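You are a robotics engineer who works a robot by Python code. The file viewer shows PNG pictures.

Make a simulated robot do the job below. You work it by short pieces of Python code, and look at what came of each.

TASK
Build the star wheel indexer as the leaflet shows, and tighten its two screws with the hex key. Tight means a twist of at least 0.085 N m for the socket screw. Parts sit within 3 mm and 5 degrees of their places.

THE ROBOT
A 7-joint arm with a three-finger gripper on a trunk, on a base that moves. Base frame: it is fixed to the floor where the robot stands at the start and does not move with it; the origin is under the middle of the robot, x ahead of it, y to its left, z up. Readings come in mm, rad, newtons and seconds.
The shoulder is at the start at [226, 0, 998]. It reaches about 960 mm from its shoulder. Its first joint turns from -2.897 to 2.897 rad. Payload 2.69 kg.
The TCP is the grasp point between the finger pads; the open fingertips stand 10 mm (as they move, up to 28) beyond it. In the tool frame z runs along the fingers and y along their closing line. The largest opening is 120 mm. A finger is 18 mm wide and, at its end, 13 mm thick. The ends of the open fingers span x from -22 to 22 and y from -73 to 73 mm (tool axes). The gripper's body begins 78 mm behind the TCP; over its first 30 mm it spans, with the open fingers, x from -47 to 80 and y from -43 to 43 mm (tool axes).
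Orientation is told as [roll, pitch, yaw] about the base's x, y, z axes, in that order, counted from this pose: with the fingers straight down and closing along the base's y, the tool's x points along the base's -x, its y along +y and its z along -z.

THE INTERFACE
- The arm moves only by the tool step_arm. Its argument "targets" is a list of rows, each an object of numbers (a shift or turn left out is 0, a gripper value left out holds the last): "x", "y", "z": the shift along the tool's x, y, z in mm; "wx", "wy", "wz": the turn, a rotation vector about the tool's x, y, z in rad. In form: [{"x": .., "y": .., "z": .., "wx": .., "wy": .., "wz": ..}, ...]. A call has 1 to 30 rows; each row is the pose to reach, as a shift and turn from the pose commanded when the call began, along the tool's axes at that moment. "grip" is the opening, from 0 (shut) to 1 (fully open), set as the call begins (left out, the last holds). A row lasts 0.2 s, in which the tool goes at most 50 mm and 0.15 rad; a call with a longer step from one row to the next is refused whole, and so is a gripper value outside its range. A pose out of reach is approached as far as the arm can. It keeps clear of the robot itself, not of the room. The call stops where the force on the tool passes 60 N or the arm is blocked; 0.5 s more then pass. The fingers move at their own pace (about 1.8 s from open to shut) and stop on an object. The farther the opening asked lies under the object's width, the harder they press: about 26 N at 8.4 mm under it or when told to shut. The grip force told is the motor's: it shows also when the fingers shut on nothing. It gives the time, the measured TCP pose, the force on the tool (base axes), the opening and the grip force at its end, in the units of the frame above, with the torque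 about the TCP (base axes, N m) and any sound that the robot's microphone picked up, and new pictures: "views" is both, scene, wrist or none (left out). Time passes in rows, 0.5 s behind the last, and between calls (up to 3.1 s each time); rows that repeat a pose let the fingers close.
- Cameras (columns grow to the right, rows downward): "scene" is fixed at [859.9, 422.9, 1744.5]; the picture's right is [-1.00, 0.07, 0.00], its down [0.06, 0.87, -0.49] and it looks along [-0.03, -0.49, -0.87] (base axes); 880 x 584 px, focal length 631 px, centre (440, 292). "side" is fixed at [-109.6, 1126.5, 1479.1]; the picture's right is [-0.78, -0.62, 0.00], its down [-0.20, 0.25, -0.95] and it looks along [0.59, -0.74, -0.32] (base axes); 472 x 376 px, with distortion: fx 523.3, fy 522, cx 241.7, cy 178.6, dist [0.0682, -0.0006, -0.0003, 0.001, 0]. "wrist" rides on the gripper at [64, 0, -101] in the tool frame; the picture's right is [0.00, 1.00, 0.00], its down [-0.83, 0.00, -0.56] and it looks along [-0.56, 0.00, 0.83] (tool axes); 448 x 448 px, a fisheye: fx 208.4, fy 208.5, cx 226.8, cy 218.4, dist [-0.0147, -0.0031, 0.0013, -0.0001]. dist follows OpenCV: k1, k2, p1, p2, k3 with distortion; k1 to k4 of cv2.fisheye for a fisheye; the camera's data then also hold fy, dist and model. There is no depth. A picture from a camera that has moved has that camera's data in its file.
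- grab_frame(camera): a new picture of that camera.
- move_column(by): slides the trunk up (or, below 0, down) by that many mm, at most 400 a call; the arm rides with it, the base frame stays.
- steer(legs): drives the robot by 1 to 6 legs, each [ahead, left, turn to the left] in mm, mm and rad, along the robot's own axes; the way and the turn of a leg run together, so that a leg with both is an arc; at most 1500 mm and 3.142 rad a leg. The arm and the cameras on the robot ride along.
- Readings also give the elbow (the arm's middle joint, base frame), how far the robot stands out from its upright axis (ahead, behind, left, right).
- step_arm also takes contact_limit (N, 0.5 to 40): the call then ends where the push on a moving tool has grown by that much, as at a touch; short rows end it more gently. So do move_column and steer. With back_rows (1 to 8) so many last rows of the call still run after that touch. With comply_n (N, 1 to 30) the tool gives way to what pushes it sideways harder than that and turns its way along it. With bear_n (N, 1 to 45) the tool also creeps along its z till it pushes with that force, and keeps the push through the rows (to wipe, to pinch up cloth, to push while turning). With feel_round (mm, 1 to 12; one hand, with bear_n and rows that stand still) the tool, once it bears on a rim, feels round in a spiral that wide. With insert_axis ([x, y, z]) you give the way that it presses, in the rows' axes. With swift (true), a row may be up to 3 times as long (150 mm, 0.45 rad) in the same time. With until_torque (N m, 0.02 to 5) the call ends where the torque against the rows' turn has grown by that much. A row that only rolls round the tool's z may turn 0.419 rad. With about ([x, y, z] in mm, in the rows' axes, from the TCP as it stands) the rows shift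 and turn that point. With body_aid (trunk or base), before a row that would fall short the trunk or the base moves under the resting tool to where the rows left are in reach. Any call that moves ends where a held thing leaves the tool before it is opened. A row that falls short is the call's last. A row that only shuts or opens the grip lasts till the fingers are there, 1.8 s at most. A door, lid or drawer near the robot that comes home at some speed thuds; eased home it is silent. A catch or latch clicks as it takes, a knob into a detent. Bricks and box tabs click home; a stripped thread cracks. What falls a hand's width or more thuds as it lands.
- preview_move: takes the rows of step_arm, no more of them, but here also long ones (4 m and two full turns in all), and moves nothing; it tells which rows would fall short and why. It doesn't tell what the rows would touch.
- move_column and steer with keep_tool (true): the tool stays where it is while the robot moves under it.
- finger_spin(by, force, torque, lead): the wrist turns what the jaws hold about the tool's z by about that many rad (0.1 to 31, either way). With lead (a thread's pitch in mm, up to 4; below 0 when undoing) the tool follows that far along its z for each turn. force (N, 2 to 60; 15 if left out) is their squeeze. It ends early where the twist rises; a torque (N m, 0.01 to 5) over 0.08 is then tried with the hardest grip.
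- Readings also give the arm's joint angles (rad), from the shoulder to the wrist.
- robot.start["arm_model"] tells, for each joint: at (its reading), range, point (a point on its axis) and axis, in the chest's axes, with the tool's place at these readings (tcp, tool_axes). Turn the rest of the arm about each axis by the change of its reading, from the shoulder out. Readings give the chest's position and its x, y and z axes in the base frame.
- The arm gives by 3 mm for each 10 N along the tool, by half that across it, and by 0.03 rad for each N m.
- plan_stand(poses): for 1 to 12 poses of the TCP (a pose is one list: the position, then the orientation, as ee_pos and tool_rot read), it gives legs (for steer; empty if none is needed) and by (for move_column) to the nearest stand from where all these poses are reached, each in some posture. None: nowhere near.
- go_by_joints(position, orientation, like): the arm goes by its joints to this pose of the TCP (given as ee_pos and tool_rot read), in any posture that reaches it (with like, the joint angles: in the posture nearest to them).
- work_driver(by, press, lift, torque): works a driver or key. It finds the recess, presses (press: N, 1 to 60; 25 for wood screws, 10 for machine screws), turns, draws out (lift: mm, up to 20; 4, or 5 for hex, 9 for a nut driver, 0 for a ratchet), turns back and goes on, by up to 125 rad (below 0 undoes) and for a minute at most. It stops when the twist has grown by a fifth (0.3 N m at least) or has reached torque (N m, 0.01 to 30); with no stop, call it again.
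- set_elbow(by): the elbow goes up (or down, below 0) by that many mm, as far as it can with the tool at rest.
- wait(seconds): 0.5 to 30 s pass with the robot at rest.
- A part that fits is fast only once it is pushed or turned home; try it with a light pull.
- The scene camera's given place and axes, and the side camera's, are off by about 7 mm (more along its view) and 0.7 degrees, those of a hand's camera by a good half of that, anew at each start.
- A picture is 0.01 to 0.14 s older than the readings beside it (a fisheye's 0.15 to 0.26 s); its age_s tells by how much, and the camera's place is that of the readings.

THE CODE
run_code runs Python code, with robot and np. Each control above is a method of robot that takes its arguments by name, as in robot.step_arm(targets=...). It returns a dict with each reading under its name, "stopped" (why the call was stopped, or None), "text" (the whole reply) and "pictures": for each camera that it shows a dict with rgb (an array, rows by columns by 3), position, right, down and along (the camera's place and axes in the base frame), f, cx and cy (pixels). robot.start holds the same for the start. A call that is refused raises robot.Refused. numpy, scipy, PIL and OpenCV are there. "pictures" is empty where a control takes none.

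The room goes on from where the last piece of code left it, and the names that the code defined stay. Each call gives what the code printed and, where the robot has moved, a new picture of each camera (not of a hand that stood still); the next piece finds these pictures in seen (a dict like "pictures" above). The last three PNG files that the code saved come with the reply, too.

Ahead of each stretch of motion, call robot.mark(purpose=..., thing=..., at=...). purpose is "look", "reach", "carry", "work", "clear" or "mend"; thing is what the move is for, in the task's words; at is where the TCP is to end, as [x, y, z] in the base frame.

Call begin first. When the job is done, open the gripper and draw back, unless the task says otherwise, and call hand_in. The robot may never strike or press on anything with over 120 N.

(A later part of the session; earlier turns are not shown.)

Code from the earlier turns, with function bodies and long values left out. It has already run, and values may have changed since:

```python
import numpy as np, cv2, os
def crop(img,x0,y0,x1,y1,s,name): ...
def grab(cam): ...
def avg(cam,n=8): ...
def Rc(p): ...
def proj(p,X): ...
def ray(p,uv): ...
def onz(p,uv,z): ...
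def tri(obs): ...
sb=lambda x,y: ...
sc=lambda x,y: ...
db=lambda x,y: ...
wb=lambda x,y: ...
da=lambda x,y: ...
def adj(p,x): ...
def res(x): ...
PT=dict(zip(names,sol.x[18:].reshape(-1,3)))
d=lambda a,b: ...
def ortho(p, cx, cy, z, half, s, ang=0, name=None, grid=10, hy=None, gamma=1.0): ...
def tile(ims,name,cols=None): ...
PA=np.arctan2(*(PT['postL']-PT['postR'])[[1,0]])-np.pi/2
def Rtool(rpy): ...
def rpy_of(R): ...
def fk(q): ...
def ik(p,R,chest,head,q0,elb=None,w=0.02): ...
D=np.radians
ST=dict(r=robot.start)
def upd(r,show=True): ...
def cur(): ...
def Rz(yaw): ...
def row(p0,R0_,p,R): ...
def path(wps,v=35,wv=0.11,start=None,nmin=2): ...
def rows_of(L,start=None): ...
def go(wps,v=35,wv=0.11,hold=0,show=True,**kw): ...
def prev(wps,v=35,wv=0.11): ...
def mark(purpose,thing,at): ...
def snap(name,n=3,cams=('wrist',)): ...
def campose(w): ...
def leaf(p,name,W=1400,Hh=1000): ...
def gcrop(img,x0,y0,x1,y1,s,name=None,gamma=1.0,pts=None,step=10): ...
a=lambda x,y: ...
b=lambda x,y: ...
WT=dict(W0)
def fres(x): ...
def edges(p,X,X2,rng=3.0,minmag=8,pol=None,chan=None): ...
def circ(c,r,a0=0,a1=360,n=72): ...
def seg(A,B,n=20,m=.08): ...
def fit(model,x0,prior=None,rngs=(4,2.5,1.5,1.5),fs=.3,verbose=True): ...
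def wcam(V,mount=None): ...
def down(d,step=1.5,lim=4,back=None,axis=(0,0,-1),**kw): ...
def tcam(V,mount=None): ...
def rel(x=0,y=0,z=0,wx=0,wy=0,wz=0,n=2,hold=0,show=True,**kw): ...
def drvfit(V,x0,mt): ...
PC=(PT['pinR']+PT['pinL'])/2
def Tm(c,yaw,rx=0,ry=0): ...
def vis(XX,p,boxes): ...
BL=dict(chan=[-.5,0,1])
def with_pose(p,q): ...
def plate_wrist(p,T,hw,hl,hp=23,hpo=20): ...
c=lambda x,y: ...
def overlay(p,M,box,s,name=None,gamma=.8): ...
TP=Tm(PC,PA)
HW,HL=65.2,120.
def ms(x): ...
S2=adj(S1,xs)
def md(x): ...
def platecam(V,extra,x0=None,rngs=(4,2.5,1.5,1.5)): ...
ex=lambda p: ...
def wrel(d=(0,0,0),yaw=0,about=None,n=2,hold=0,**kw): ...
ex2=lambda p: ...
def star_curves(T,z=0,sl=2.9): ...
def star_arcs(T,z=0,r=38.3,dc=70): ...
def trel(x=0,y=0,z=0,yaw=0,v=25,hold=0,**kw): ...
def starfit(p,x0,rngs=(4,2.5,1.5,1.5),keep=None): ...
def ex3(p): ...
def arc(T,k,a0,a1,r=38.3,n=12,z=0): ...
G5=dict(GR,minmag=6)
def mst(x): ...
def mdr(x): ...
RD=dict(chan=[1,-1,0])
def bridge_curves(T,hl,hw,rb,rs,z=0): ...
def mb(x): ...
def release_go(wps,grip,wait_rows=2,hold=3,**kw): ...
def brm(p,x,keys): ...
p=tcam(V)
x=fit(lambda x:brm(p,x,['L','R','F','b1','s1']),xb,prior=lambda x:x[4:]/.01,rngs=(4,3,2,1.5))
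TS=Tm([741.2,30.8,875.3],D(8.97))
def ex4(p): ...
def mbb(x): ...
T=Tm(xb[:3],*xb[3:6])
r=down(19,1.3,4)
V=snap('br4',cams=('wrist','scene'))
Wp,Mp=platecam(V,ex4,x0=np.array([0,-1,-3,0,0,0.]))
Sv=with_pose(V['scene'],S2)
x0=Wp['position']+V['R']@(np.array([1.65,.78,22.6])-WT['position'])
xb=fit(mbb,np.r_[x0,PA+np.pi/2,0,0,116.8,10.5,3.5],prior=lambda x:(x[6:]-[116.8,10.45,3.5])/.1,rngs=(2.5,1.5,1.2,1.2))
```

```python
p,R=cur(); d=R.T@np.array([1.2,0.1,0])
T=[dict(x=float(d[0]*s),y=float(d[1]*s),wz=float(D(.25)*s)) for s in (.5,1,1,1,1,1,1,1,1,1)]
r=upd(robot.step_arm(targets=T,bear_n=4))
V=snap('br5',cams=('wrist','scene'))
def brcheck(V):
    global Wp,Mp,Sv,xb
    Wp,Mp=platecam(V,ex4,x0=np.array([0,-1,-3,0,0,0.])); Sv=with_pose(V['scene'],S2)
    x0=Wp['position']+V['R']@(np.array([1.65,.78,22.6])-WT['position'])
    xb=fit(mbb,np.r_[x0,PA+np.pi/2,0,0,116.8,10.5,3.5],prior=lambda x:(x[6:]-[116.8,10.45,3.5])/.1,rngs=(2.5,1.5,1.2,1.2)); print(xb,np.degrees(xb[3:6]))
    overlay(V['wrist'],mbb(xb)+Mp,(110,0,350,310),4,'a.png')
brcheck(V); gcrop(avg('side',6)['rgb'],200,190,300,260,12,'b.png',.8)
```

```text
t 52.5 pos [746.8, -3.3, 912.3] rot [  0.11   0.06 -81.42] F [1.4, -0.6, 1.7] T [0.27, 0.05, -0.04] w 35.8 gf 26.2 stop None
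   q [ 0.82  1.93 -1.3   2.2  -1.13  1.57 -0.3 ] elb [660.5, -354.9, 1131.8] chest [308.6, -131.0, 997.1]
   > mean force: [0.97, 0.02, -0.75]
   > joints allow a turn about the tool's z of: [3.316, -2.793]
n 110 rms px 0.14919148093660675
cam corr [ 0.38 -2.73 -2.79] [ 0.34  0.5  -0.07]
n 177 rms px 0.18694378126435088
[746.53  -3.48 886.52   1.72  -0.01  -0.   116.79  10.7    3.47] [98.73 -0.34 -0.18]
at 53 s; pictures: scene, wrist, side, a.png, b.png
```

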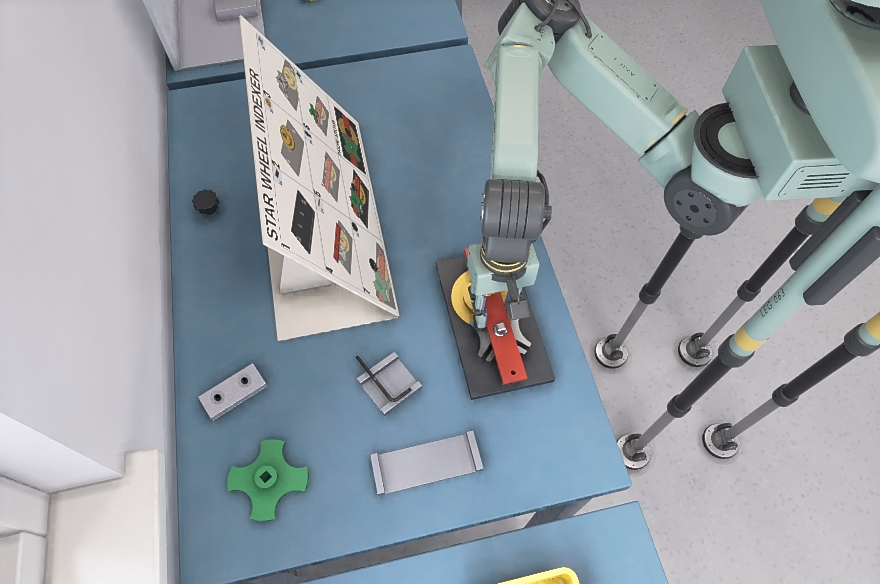

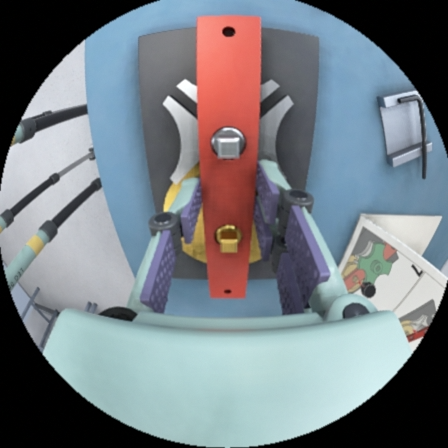

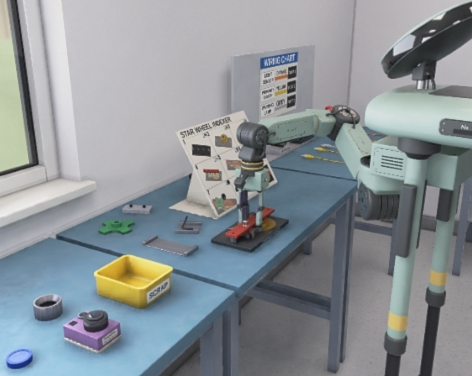

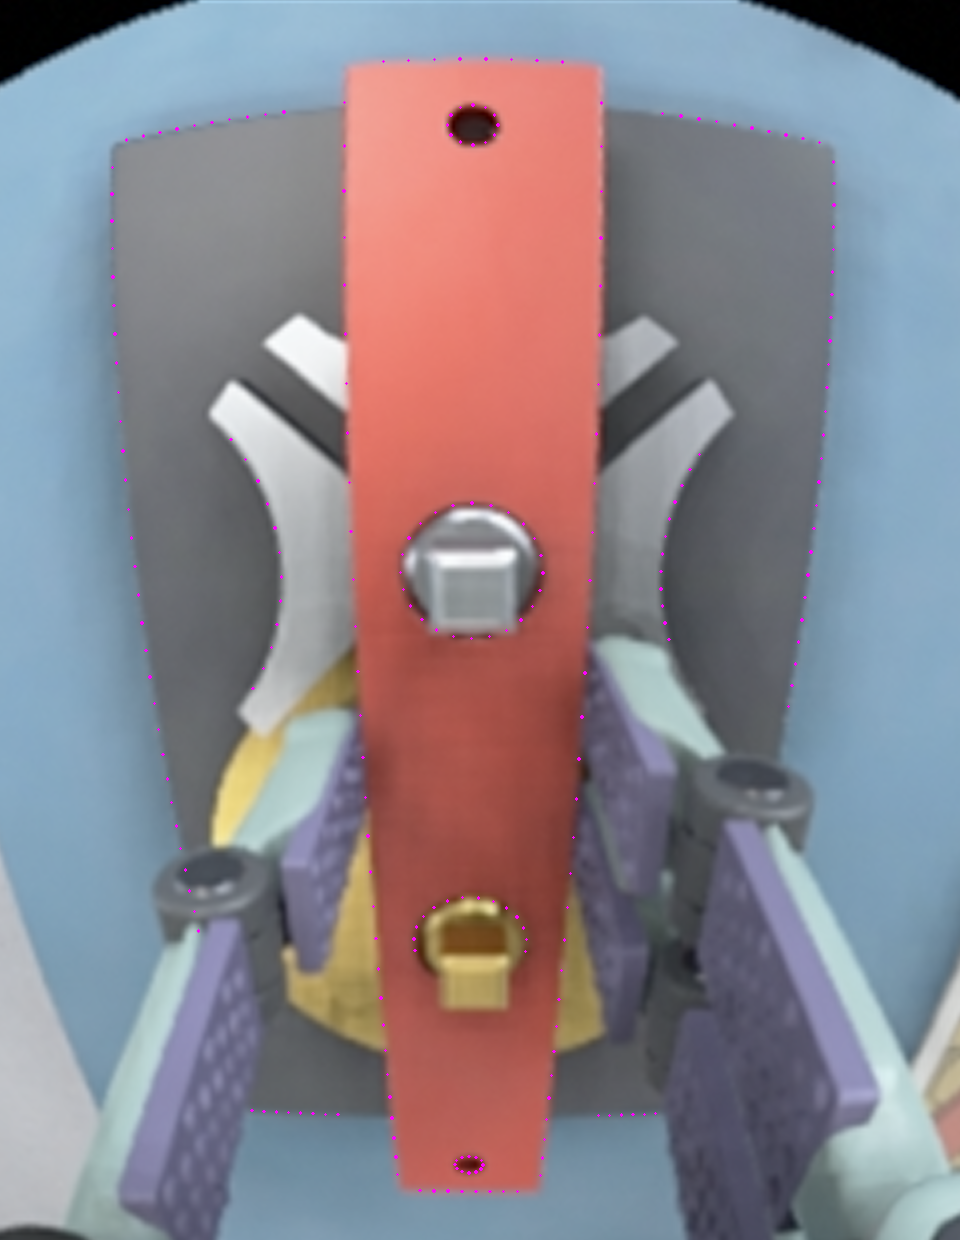

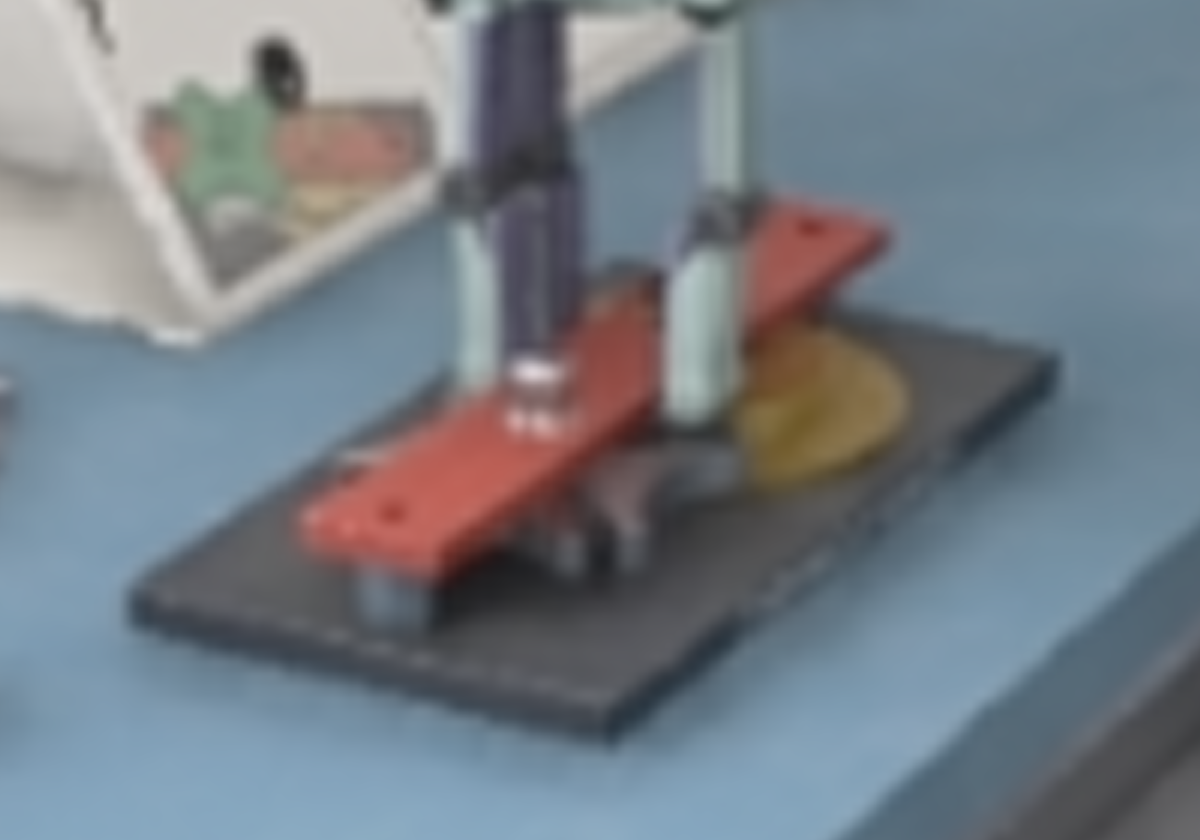

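```python
mark('clear','red bridge',[747,-3,985])
r=rel(n=1,hold=1,grip=48/120)
r=go([([747,-3,950],Rz(-80)),([760,20,990],Rz(-55))],hold=2,grip=44/120)
V=snap('br6',cams=('wrist','scene')); Sv=with_pose(V['scene'],S2)
LF=np.array([PT['lfTL']+u*(PT['lfTR']-PT['lfTL'])+v*(PT['lfBL']-PT['lfTL']) for u in np.linspace(0,1,43) for v in np.linspace(0,1,31)])
def segd(A,B,P):
    t=np.clip((P-A)@(B-A)/np.dot(B-A,B-A),0,1); return np.linalg.norm(A+t[:,None]*(B-A)-P,axis=1).min()
def clear(pts,tcp): return np.round([segd(pts[1],pts[3],LF),segd(pts[3],pts[5],LF),segd(pts[5],np.array(tcp,float),LF)])
for sh in[(510,250),(520,300),(530,330)]:
    ch=np.array([sh[0]-100,sh[1],998.]); print(sh)
    for k,v in dict(scr1=[1162,99,890,-30],scr2=[1125,76,890,-30],postL=[731,100,918,-80],postR=[763,-107,918,-80],green=[1085,219,890,-45],key=[925,95,885,-56],pinL=[741,31,925,-80]).items():
        q,e,pts=ik(v[:3],Rz(v[3]),ch,0,np.array([1.,1.85,-1.3,1.8,-1.2,1.7,-1.3]),w=.05); print('  ',k,round(e,1),q,pts[3],clear(pts,v[:3]))
gcrop(V['wrist']['rgb'],100,30,380,300,4,'a.png',.8); ortho(S2,1143,87,860,55,10,name='b.png',gamma=.7)
```

```text
t 53.3 pos [747.4, -3.0, 910.6] rot [  0.06   0.06 -81.42] F [-0.7, -0.4, 0.5] T [-0.03, 0.01, -0.03] w 47.3 gf 0.1 stop None
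   q [ 0.82  1.93 -1.3   2.2  -1.13  1.57 -0.3 ] elb [661.3, -354.3, 1131.9] chest [308.6, -131.0, 997.1]
   > mean force: [-0.04, 0.22, 0.61]
   > joints allow a turn about the tool's z of: [3.316, -2.793]
t 55.4 pos [759.4, 19.9, 991.2] rot [  0.17  -0.11 -54.89] F [-0.1, -0.2, 0.0] T [-0.01, -0.04, 0.0] w 43.4 gf 0.1 stop None
   q [ 0.7   1.94 -1.15  2.02 -1.05  1.76 -0.75] elb [679.8, -322.2, 1141.3] chest [308.6, -131.0, 997.1]
   > mean force: [0.19, -0.26, 0.29]
   > joints allow a turn about the tool's z of: [3.84, -2.269]
(510, 250)
   scr1 0.0 [ 0.68  1.76 -1.53  0.88 -1.45  1.72 -2.4 ] [ 807.45   56.29 1067.69] [194.  84. 155.]
   scr2 0.0 [ 0.83  1.76 -1.51  1.09 -1.43  1.72 -2.34] [ 773.43   12.4  1068.78] [214.  60. 112.]
   postL 0.0 [ 1.83  1.68 -1.05  2.45 -1.09  1.8  -1.04] [ 447.83 -101.93 1054.04] [460. 311. 213.]
   postR 0.0 [ 1.93  1.69 -1.24  1.94 -1.33  1.83 -1.68] [ 415.83  -94.98 1052.57] [473. 274. 157.]
   green 0.0 [ 0.79  1.78 -1.48  1.43 -1.38  1.69 -1.69] [ 783.12   25.97 1075.94] [211. 154. 223.]
   key 0.0 [ 1.36  1.75 -1.36  1.96 -1.33  1.69 -1.53] [ 617.37  -88.11 1068.76] [354. 145. 110.]
   pinL 0.0 [ 1.9   1.65 -1.09  2.3  -1.17  1.86 -1.26] [ 424.    -98.38 1043.75] [468. 289. 177.]
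(520, 300)
   scr1 0.0 [ 0.74  1.76 -1.54  0.85 -1.45  1.72 -2.49] [ 805.12   88.41 1067.24] [209.  95. 155.]
   scr2 0.0 [ 0.89  1.76 -1.51  1.06 -1.43  1.72 -2.44] [ 768.99   47.13 1068.13] [224.  69. 112.]
   postL 0.0 [ 1.93  1.63 -1.06  2.39 -1.15  1.86 -1.21] [ 421.68  -46.06 1035.84] [477. 311. 213.]
   postR 0.0 [ 1.95  1.71 -1.27  1.82 -1.36  1.82 -1.83] [ 420.37  -42.73 1056.87] [482. 274. 157.]
   green 0.0 [ 0.89  1.78 -1.47  1.45 -1.38  1.69 -1.77] [ 769.5    49.53 1074.63] [227. 167. 223.]
   key 0.0 [ 1.45  1.73 -1.36  1.92 -1.34  1.71 -1.66] [ 597.29  -47.23 1063.69] [364. 145. 110.]
   pinL 0.0 [ 1.97  1.63 -1.11  2.22 -1.23  1.89 -1.43] [ 409.39  -42.32 1035.94] [483. 289. 177.]
(530, 330)
   scr1 0.0 [ 0.78  1.76 -1.53  0.85 -1.45  1.72 -2.54] [ 805.04  105.42 1067.1 ] [218. 101. 155.]
   scr2 0.0 [ 0.94  1.76 -1.51  1.04 -1.44  1.72 -2.49] [ 767.99   66.67 1067.8 ] [231.  73. 112.]
   postL 0.0 [ 1.99  1.6  -1.07  2.35 -1.18  1.89 -1.32] [ 410.69  -10.3  1026.64] [487. 311. 213.]
   postR 0.0 [ 1.96  1.72 -1.29  1.74 -1.38  1.82 -1.92] [ 427.03  -11.27 1059.57] [486. 274. 157.]
   green 0.0 [ 0.95  1.77 -1.46  1.48 -1.38  1.7  -1.81] [ 762.54   63.46 1073.76] [237. 174. 223.]
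   key 0.0 [ 1.5   1.73 -1.36  1.9  -1.35  1.72 -1.73] [ 587.79  -21.52 1060.84] [370. 145. 110.]
   pinL 0.0 [ 2.01  1.63 -1.13  2.16 -1.26  1.9  -1.53] [ 404.69   -7.54 1032.94] [492. 289. 177.]
at 55 s; pictures: scene, wrist, side, a.png, b.png
```

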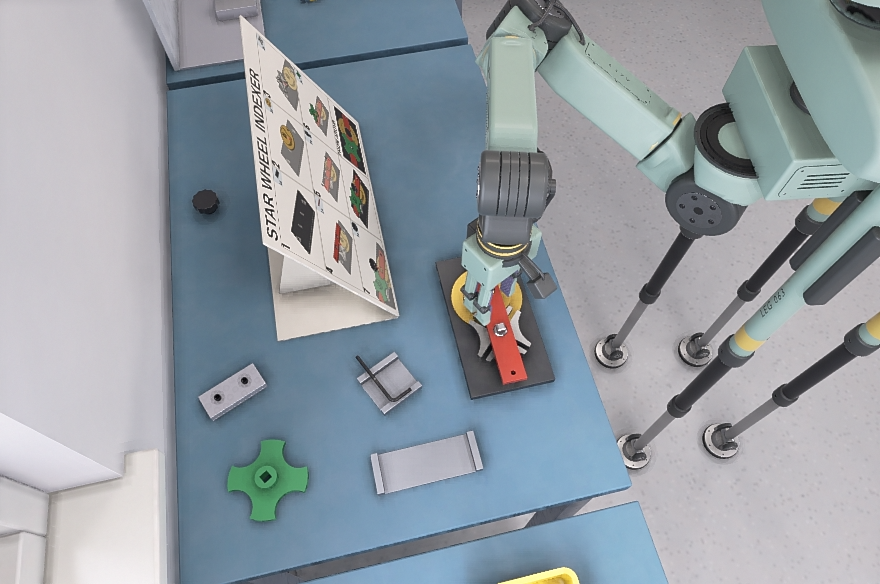

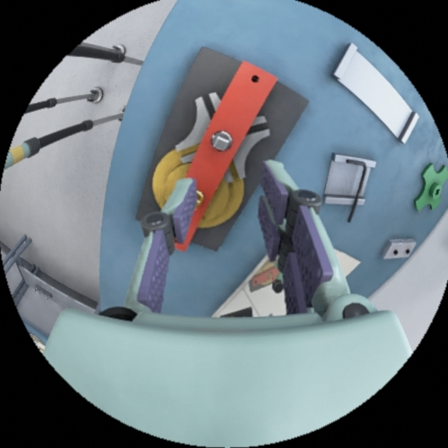

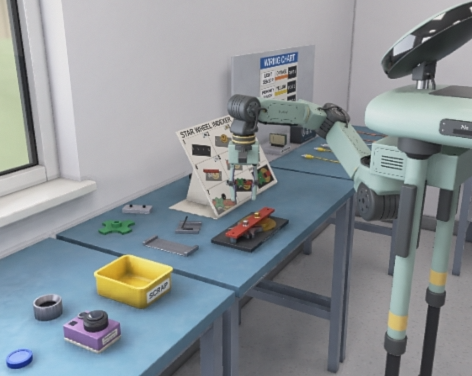

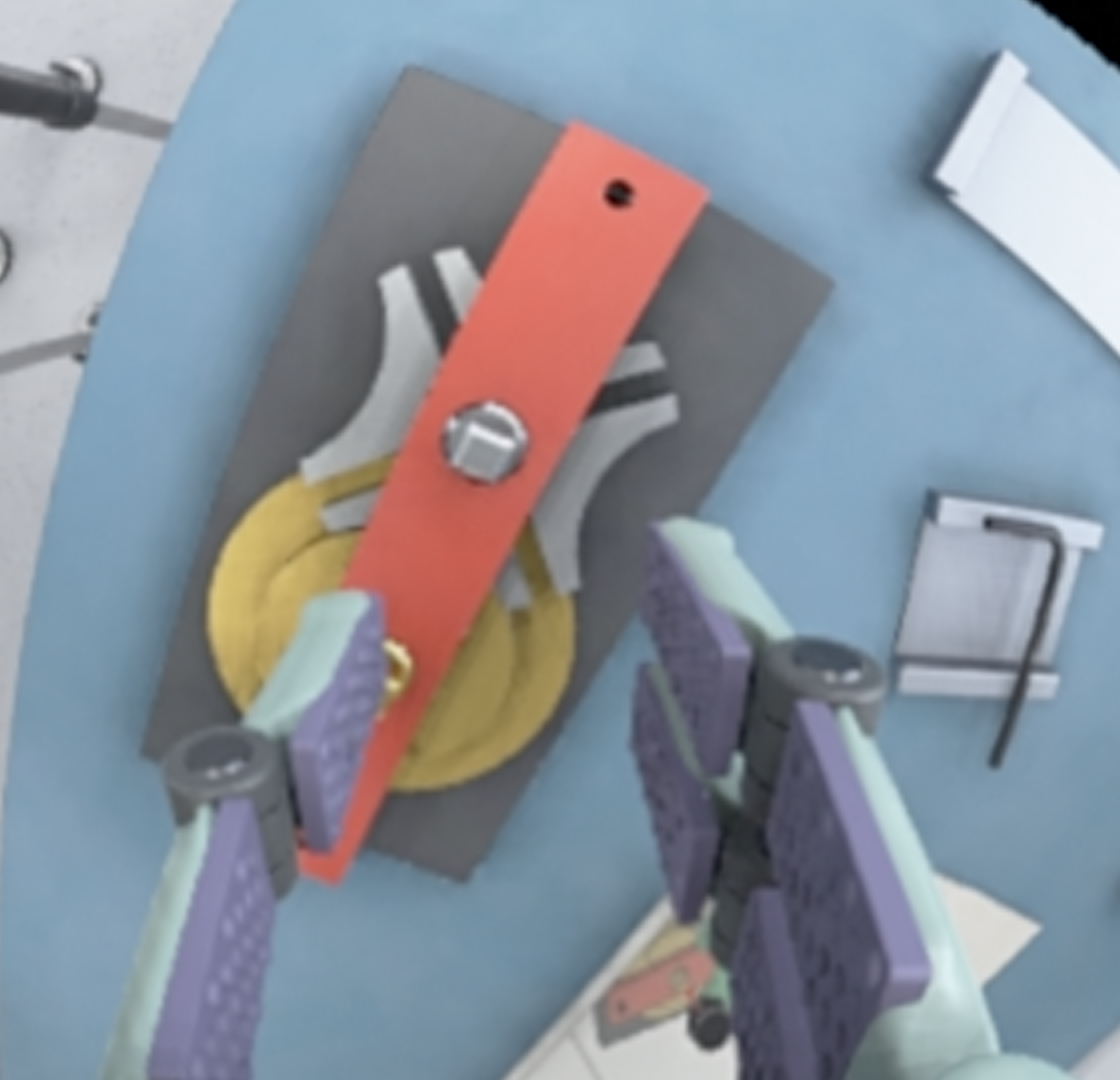

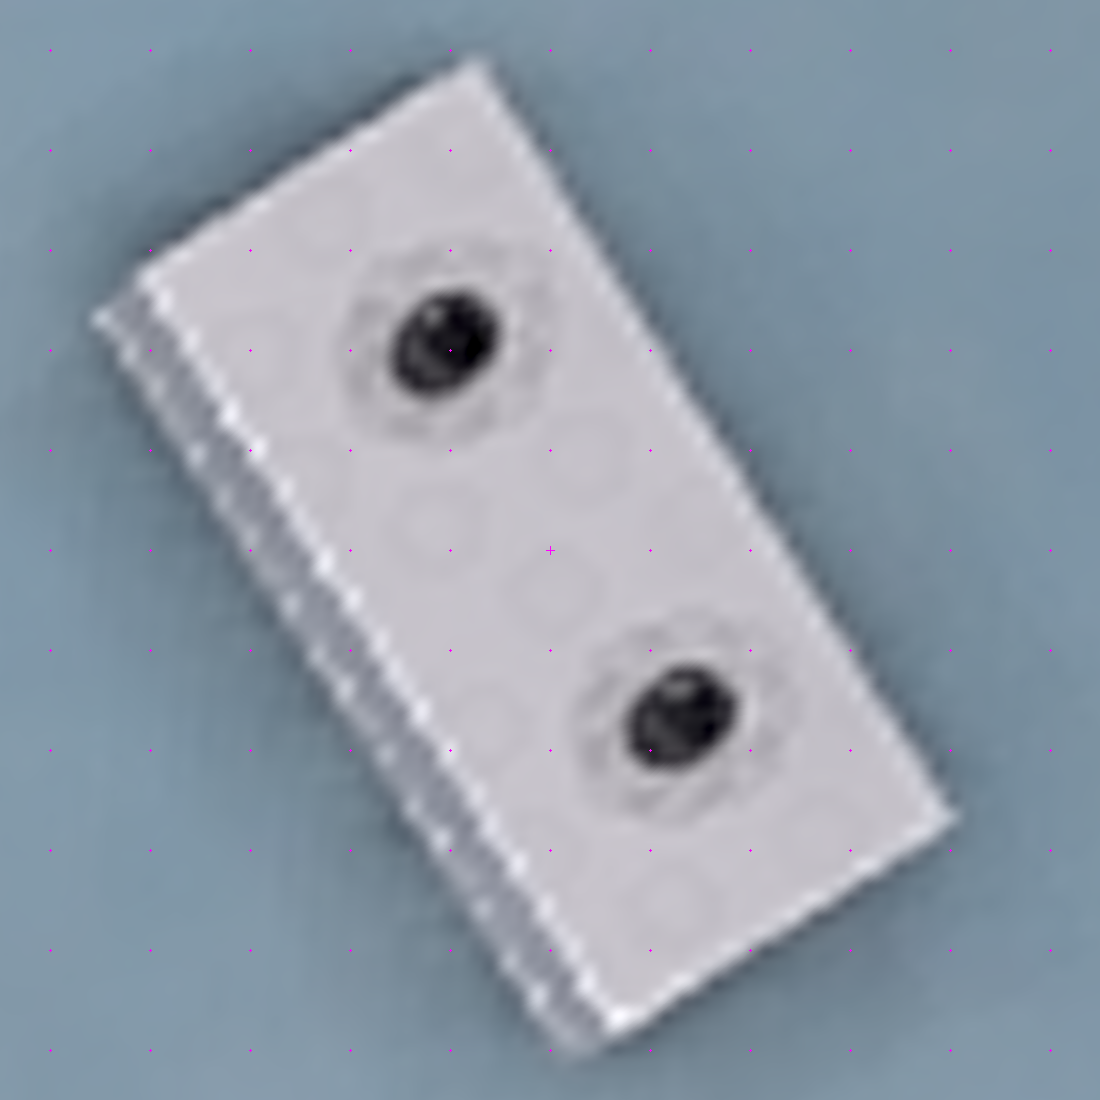

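```python
mark('reach','first screw',[1125,76,893])
r=upd(robot.steer(legs=[[115,440,0]],keep_tool=True)); print(r['robot x, y, heading'],r['trunk travel left (down, up)'])
def chk(wps,v=35,wv=.11):
    r=ST['r']; q=np.array(r['joint angles']); ch=np.array(r['chest position']); hd=np.arctan2(r['chest axes'][0][1],r['chest axes'][0][0])
    for p,R in path(wps,v,wv)[1::2]:
        q,e,pts=ik(p,R,ch,hd,q,w=.1); print(np.round(p),round(e,1),q,np.round(pts[3]),clear(pts,p))
W_=[([900,120,985],Rz(-50)),([1080,120,965],Rz(-45)),([1125,77,925],Rz(-45))]
prev(W_); chk(W_)
```

```text
t 67.7 pos [759.0, 23.2, 991.3] rot [  0.17  -0.17 -54.6 ] F [0.3, -0.4, -0.6] T [0.03, -0.01, -0.02] w 43.4 gf 0.1 stop stopped in leg 1: the robot was blocked (the scanner: something stands in the base's way); the commanded pose is now the measured one
   q [ 1.85  1.69 -0.97  2.07 -1.15  2.02 -1.84] elb [446.7, -56.8, 1056.0] chest [419.2, 292.6, 995.1]
   > stops so far: 1
   > stopped in leg 1: the robot was blocked (the scanner: something stands in the base's way); the commanded pose is now the measured one
[293.9, 292.4, 0.005] [-572.0, 41.0]
15 every row is in reach
[787.  54. 991.] 0.0 [ 1.77  1.73 -0.99  2.08 -1.13  1.98 -1.75] [ 480.  -59. 1070.] [452. 285. 176.]
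[839.  99. 989.] 0.0 [ 1.6   1.78 -1.05  2.04 -1.13  1.92 -1.66] [ 542.  -56. 1087.] [419. 253. 162.]
[895. 120. 985.] 0.0 [ 1.43  1.81 -1.13  1.92 -1.17  1.89 -1.66] [ 598.  -46. 1096.] [379. 220. 147.]
[958. 120. 981.] 0.0 [ 1.28  1.82 -1.21  1.73 -1.25  1.88 -1.75] [ 651.  -28. 1098.] [334. 181. 130.]
[1027.  120.  975.] 0.0 [ 1.1   1.83 -1.29  1.49 -1.33  1.87 -1.87] [ 705.   -0. 1097.] [286. 146. 121.]
[1084.  120.  964.] 0.0 [ 0.95  1.83 -1.35  1.25 -1.39  1.85 -2.  ] [ 749.   31. 1093.] [249. 123. 126.]
[1119.   87.  933.] 0.0 [ 0.88  1.79 -1.41  1.06 -1.45  1.81 -2.14] [ 771.   46. 1078.] [227.  85. 115.]
at 68 s; pictures: scene, wrist, side
```

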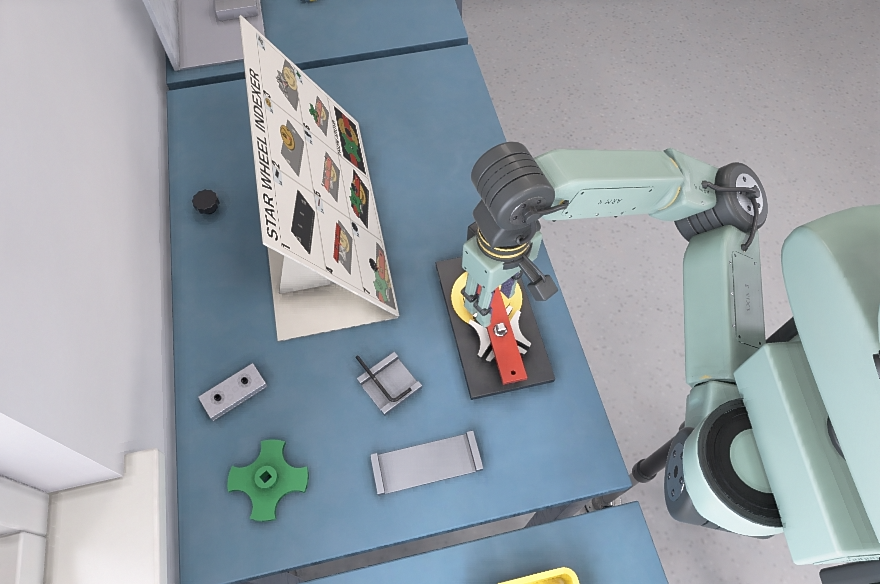

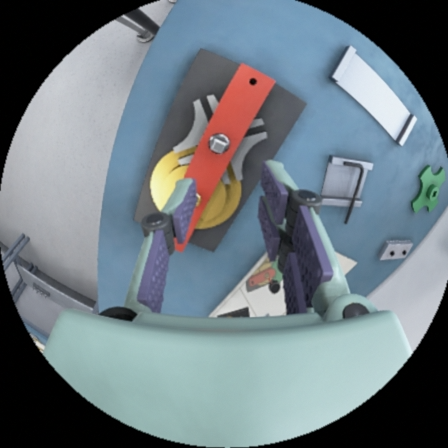

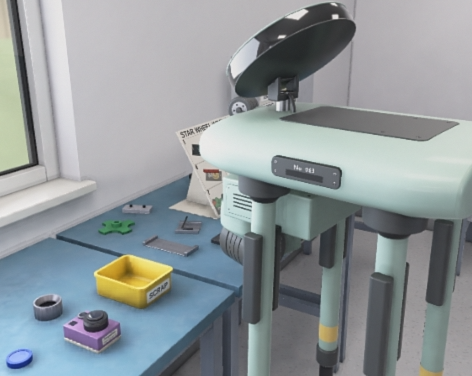

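```python
mark('reach','first screw',[1162,99,893])
W_=[([900,125,985],Rz(-54)),([1090,130,960],Rz(-56)),([1162,100,918],Rz(-58))]
prev(W_)
r=go(W_,hold=3,grip=22/120)
V=snap('s1',n=4,cams=('wrist','scene'))
def armclear():
    r=ST['r']; _,_,pts=fk(np.array(r['joint angles'])); A=np.array(r['chest axes']).T; pts=pts@A.T+r['chest position']; return clear(pts,r['ee_pos'])
print(armclear())
gcrop(V['wrist']['rgb'],150,120,330,260,7,'a.png',.7)
```

```text
15 every row is in reach
t 71.4 pos [1161.6, 100.8, 916.9] rot [ -0.11   0.06 -57.87] F [-1.3, 0.5, -0.1] T [0.02, -0.03, 0.04] w 21.6 gf 0.0 stop None
   q [ 0.71  1.84 -1.63  0.81 -1.33  1.72 -2.01] elb [804.7, 93.9, 1091.7] chest [419.3, 292.6, 995.4]
   > mean force: [0.38, 0.17, 0.16]
   > joints allow a turn about the tool's z of: [5.061, -0.873]
   > stops so far: 1
[221. 100. 157.]
at 71 s; pictures: scene, wrist, side, a.png
```

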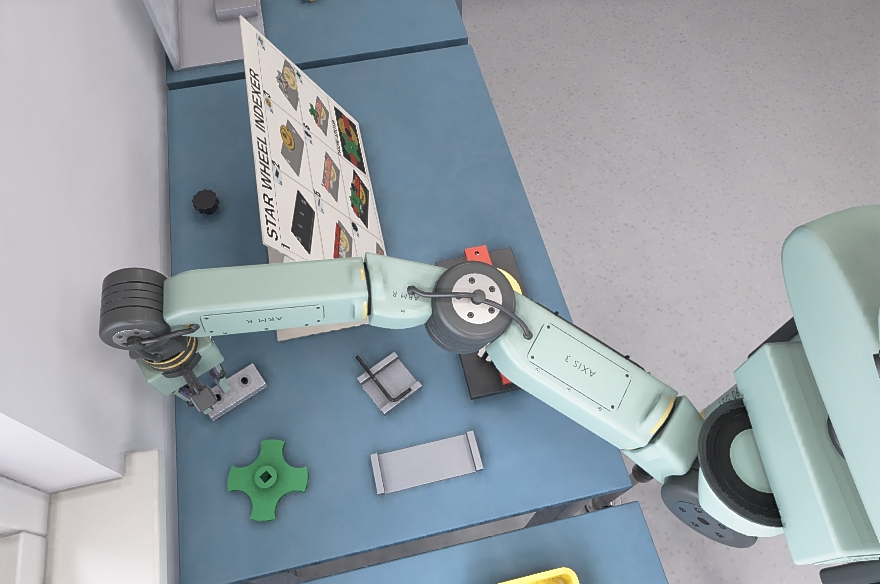

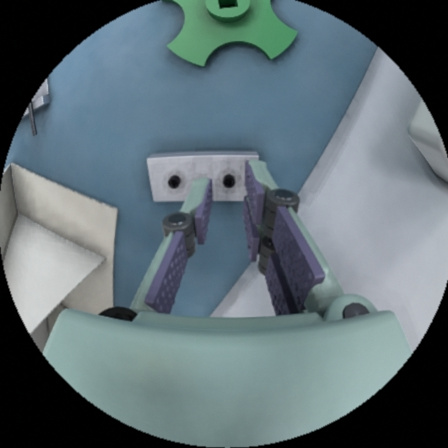

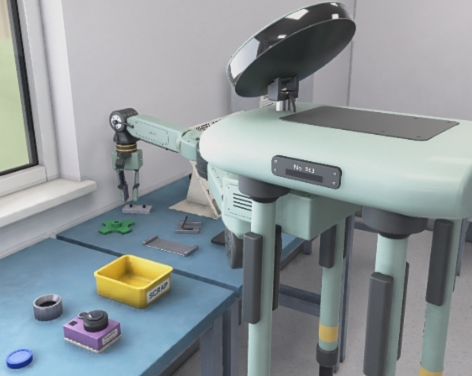

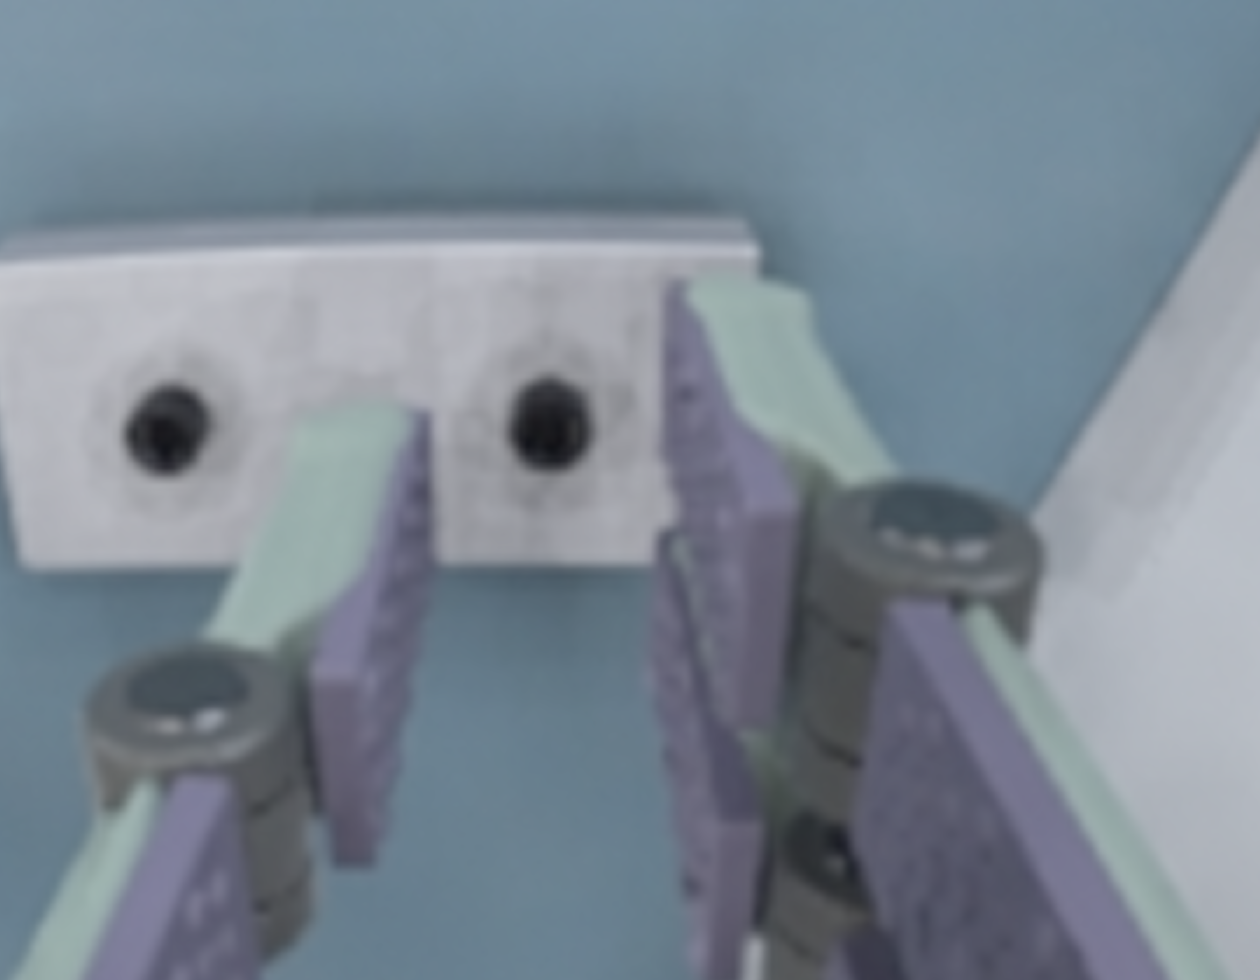

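```python
GS=dict(chan=[1,0,0])
def mh(x):
    T=Tm([x[0],x[1],x[5]],x[2]); a,b=x[3],x[4]
    return [(S2,T(seg([-a,-b,0],[a,-b,0],20)),GS),(S2,T(seg([a,-b,0],[a,b,0],10)),GS),(S2,T(seg([-a,-b,0],[-a,b,0],10)),GS)]
p=tcam(V)
def mw(x):
    T=Tm(x[:3],x[3]); hl,hw=44.,x[6]; r,h=x[4],x[5]; o=[(p,T(seg([-hw,-hl,0],[-hw,-33,0],5)),GS),(p,T(seg([-hw,12,0],[-hw,30,0],8)),GS),(p,T(seg([hw,-hl,0],[hw,hl,0],25)),dict(GS,pol=None)),(p,T(seg([-hw,-hl,0],[hw,-hl,0],10)),GS),(p,T(seg([hw-5,hl,0],[hw,hl,0],3)),GS)]
    for y,a in((22,0),(-22,35)):
        o+=[(p,T(circ([x[7],y,-h],r,a+100,a+260,12)),GS),(p,T(circ([x[7],y,0],r,a-80,a+80,12)),GS)]
    return o
x=fit(mw,[0,-21.5,52,0,4.8,5,20,0],prior=lambda x:np.r_[(x[6]-20)/.3,x[7]/.2],rngs=(4,2.5,1.5,1.2)); print(x,fit.sd); T=Tm(x[:3],x[3]); print(T([0,22,0]),T([0,-22,0]),V['p']+V['R']@T([0,22,0]),V['p']+V['R']@T([0,-22,0])); xh=x
overlay(p,mw(x),(140,140,280,215),10,'a.png',.6)
gcrop(V['wrist']['rgb'],160,168,245,196,16,'b.png',.4)
```

```text
n 98 rms px 0.1281462133541056
[  0.53 -20.37  52.47  -0.     4.41   5.99  20.06  -0.43] [0.12 0.07 0.28 0.   0.07 0.39 0.06 0.11]
[ 0.63  1.63 52.47] [  0.43 -42.37  52.47] [1162.53  102.19  864.43] [1125.38   78.62  864.52]
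at 71 s; pictures: a.png, b.png
```

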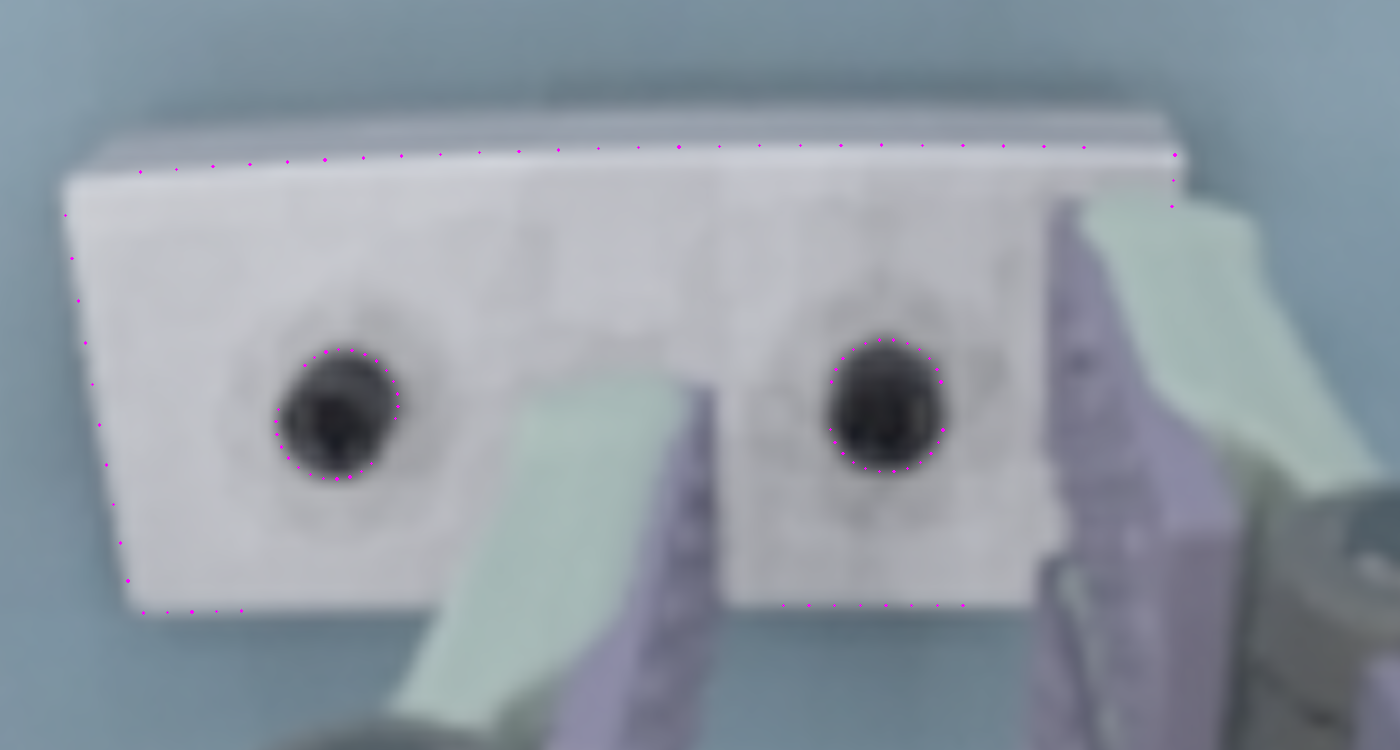

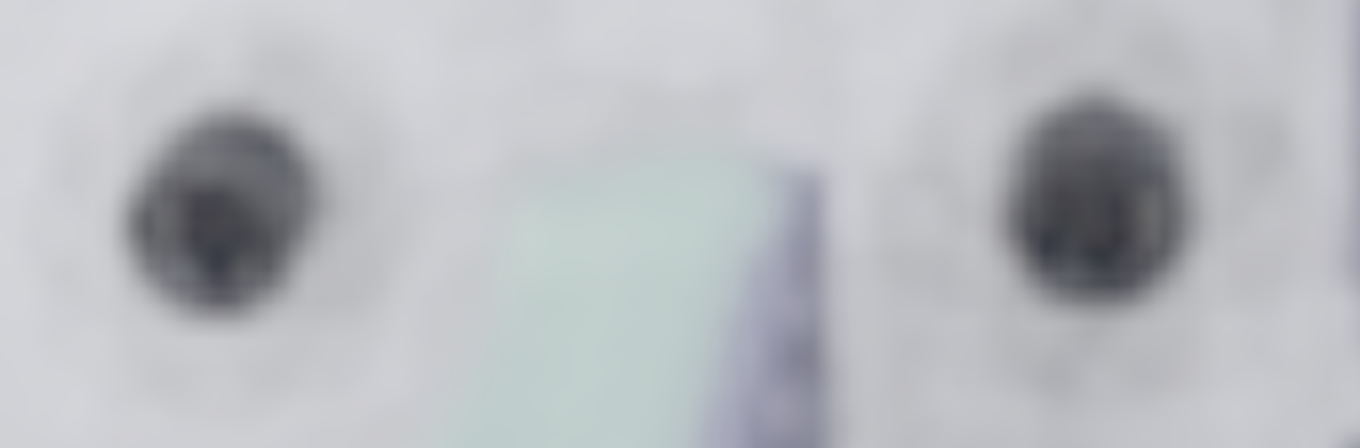

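```python
r=trel(-7.4,0.85,16,v=12,grip=18/120)
r=down(10,1.0,3.5)
r=upd(robot.wait(seconds=0.5),False)
V=snap('s2',n=4); p=tcam(V)
def mhead(x,r=4.35,h=5.5): return [(p,circ([x[0],x[1],x[2]-h],r,100,260,16),GS),(p,circ(x[:3],r,-80,80,16),GS)]
def mw2(x):
    T=Tm(x[:3],x[3]); hl,hw=44.,20.06; r,h=x[4],x[5]; o=[(p,T(seg([-hw,-hl,0],[-hw,-25,0],5)),GS),(p,T(seg([-hw,16,0],[-hw,28,0],8)),GS),(p,T(seg([hw,-hl,0],[hw,28,0],25)),GS),(p,T(seg([-hw,-hl,0],[hw,-hl,0],10)),GS)]
    for y,a in((22,0),(-22,35)): o+=[(p,T(circ([x[6],y,-h],r,a+100,a+260,12)),GS),(p,T(circ([x[6],y,0],r,a-80,a+80,12)),GS)]
    return o
x=fit(mw2,[7.9,-21.2,31.4,0,4.4,5.5,-.3],prior=lambda x:np.r_[x[6]/.2],rngs=(3,2,1.5,1.2)); print(x); T=Tm(x[:3],x[3]); print(T([x[6],22,0]))
overlay(p,mw2(x),(130,140,290,230),8,'a.png',.6)
```

```text
t 72.5 pos [1165.4, 94.4, 900.7] rot [ -0.17  -0.06 -57.98] F [-0.3, 0.6, 0.9] T [-0.01, -0.01, -0.02] w 17.7 gf 0.1 stop None
   q [ 0.7   1.82 -1.64  0.8  -1.35  1.7  -2.03] elb [808.2, 95.1, 1083.0] chest [419.3, 292.6, 995.4]
   > joints allow a turn about the tool's z of: [5.061, -0.873]
   > stops so far: 1
t 74.8 pos [1166.4, 94.6, 892.4] rot [ -0.23  -0.06 -57.87] F [-0.4, -0.2, -0.1] T [0.02, -0.03, 0.0] w 17.7 gf 0.1 stop None
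   q [ 0.71  1.81 -1.64  0.81 -1.35  1.69 -2.03] elb [807.7, 89.4, 1078.3] chest [419.2, 292.6, 995.5]
   > joints allow a turn about the tool's z of: [5.061, -0.873]
   > stops so far: 1
n 96 rms px 0.1290524330715102
[  8.03 -21.23  28.73  -0.     4.47   6.05  -0.46]
[ 7.67  0.77 28.73]
at 75 s; pictures: scene, wrist, side, a.png
```

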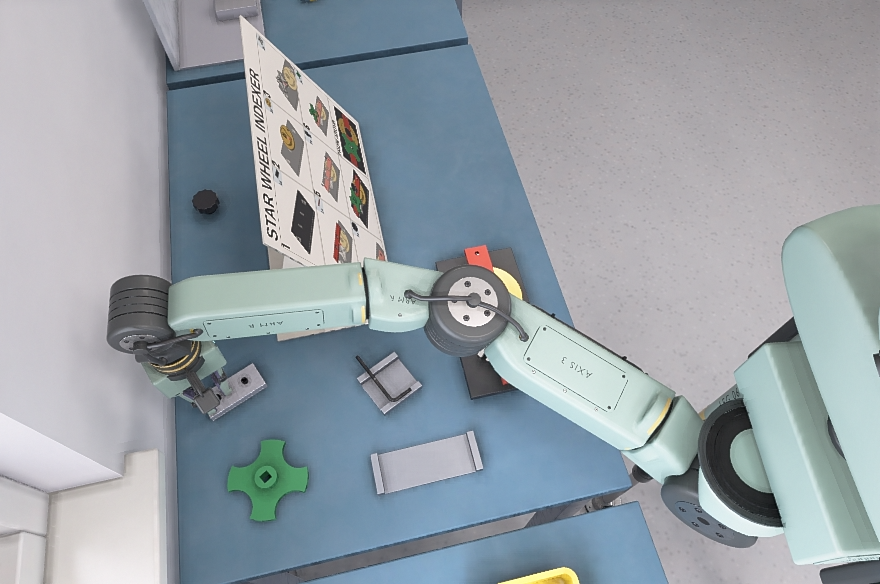

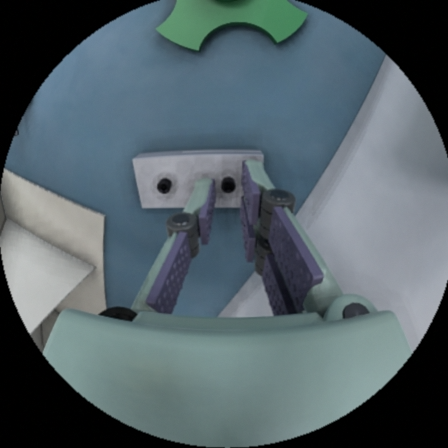

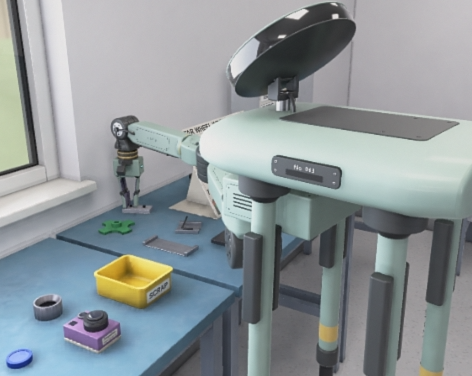

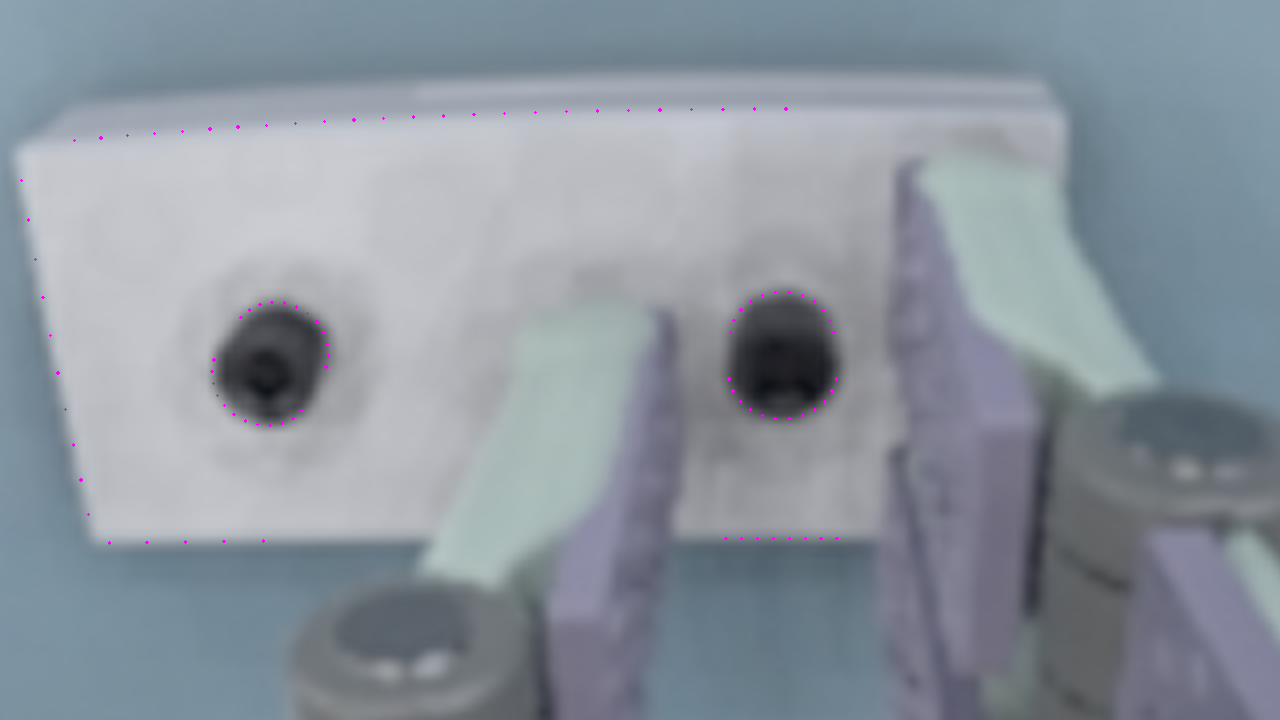

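```python
r=down(6,0.7,3.0)
r=rel(n=1,hold=2,grip=4/120)
V=snap('s3',n=4); p=tcam(V)
gcrop(V['wrist']['rgb'],170,140,290,230,10,'a.png',.6)
```

```text
t 76.5 pos [1166.1, 94.2, 892.8] rot [ -0.23  -0.06 -57.87] F [0.0, -0.6, 0.3] T [-0.02, 0.01, -0.03] w 17.7 gf 0.1 stop stopped in row 3: the force on the tool changed by as much as was asked; the commanded pose now lies on the row's line, as far along as the tool got
   q [ 0.71  1.81 -1.64  0.81 -1.35  1.69 -2.03] elb [806.6, 91.7, 1078.2] chest [419.2, 292.6, 995.4]
   > joints allow a turn about the tool's z of: [5.061, -0.873]
   > stops so far: 1
   > stopped in row 3: the force on the tool changed by as much as was asked; the commanded pose now lies on the row's line, as far along as the tool got
t 77.6 pos [1166.1, 94.3, 892.8] rot [ -0.23  -0.06 -57.87] F [0.0, 0.1, 0.7] T [0.01, 0.02, 0.04] w 9.6 gf 14.9 stop None
   q [ 0.71  1.81 -1.64  0.81 -1.35  1.69 -2.03] elb [806.6, 91.7, 1078.2] chest [419.2, 292.6, 995.4]
   > mean force: [-0.07, -0.01, 0.09]
   > joints allow a turn about the tool's z of: [5.061, -0.873]
   > stops so far: 1
at 78 s; pictures: scene, wrist, side, a.png
```

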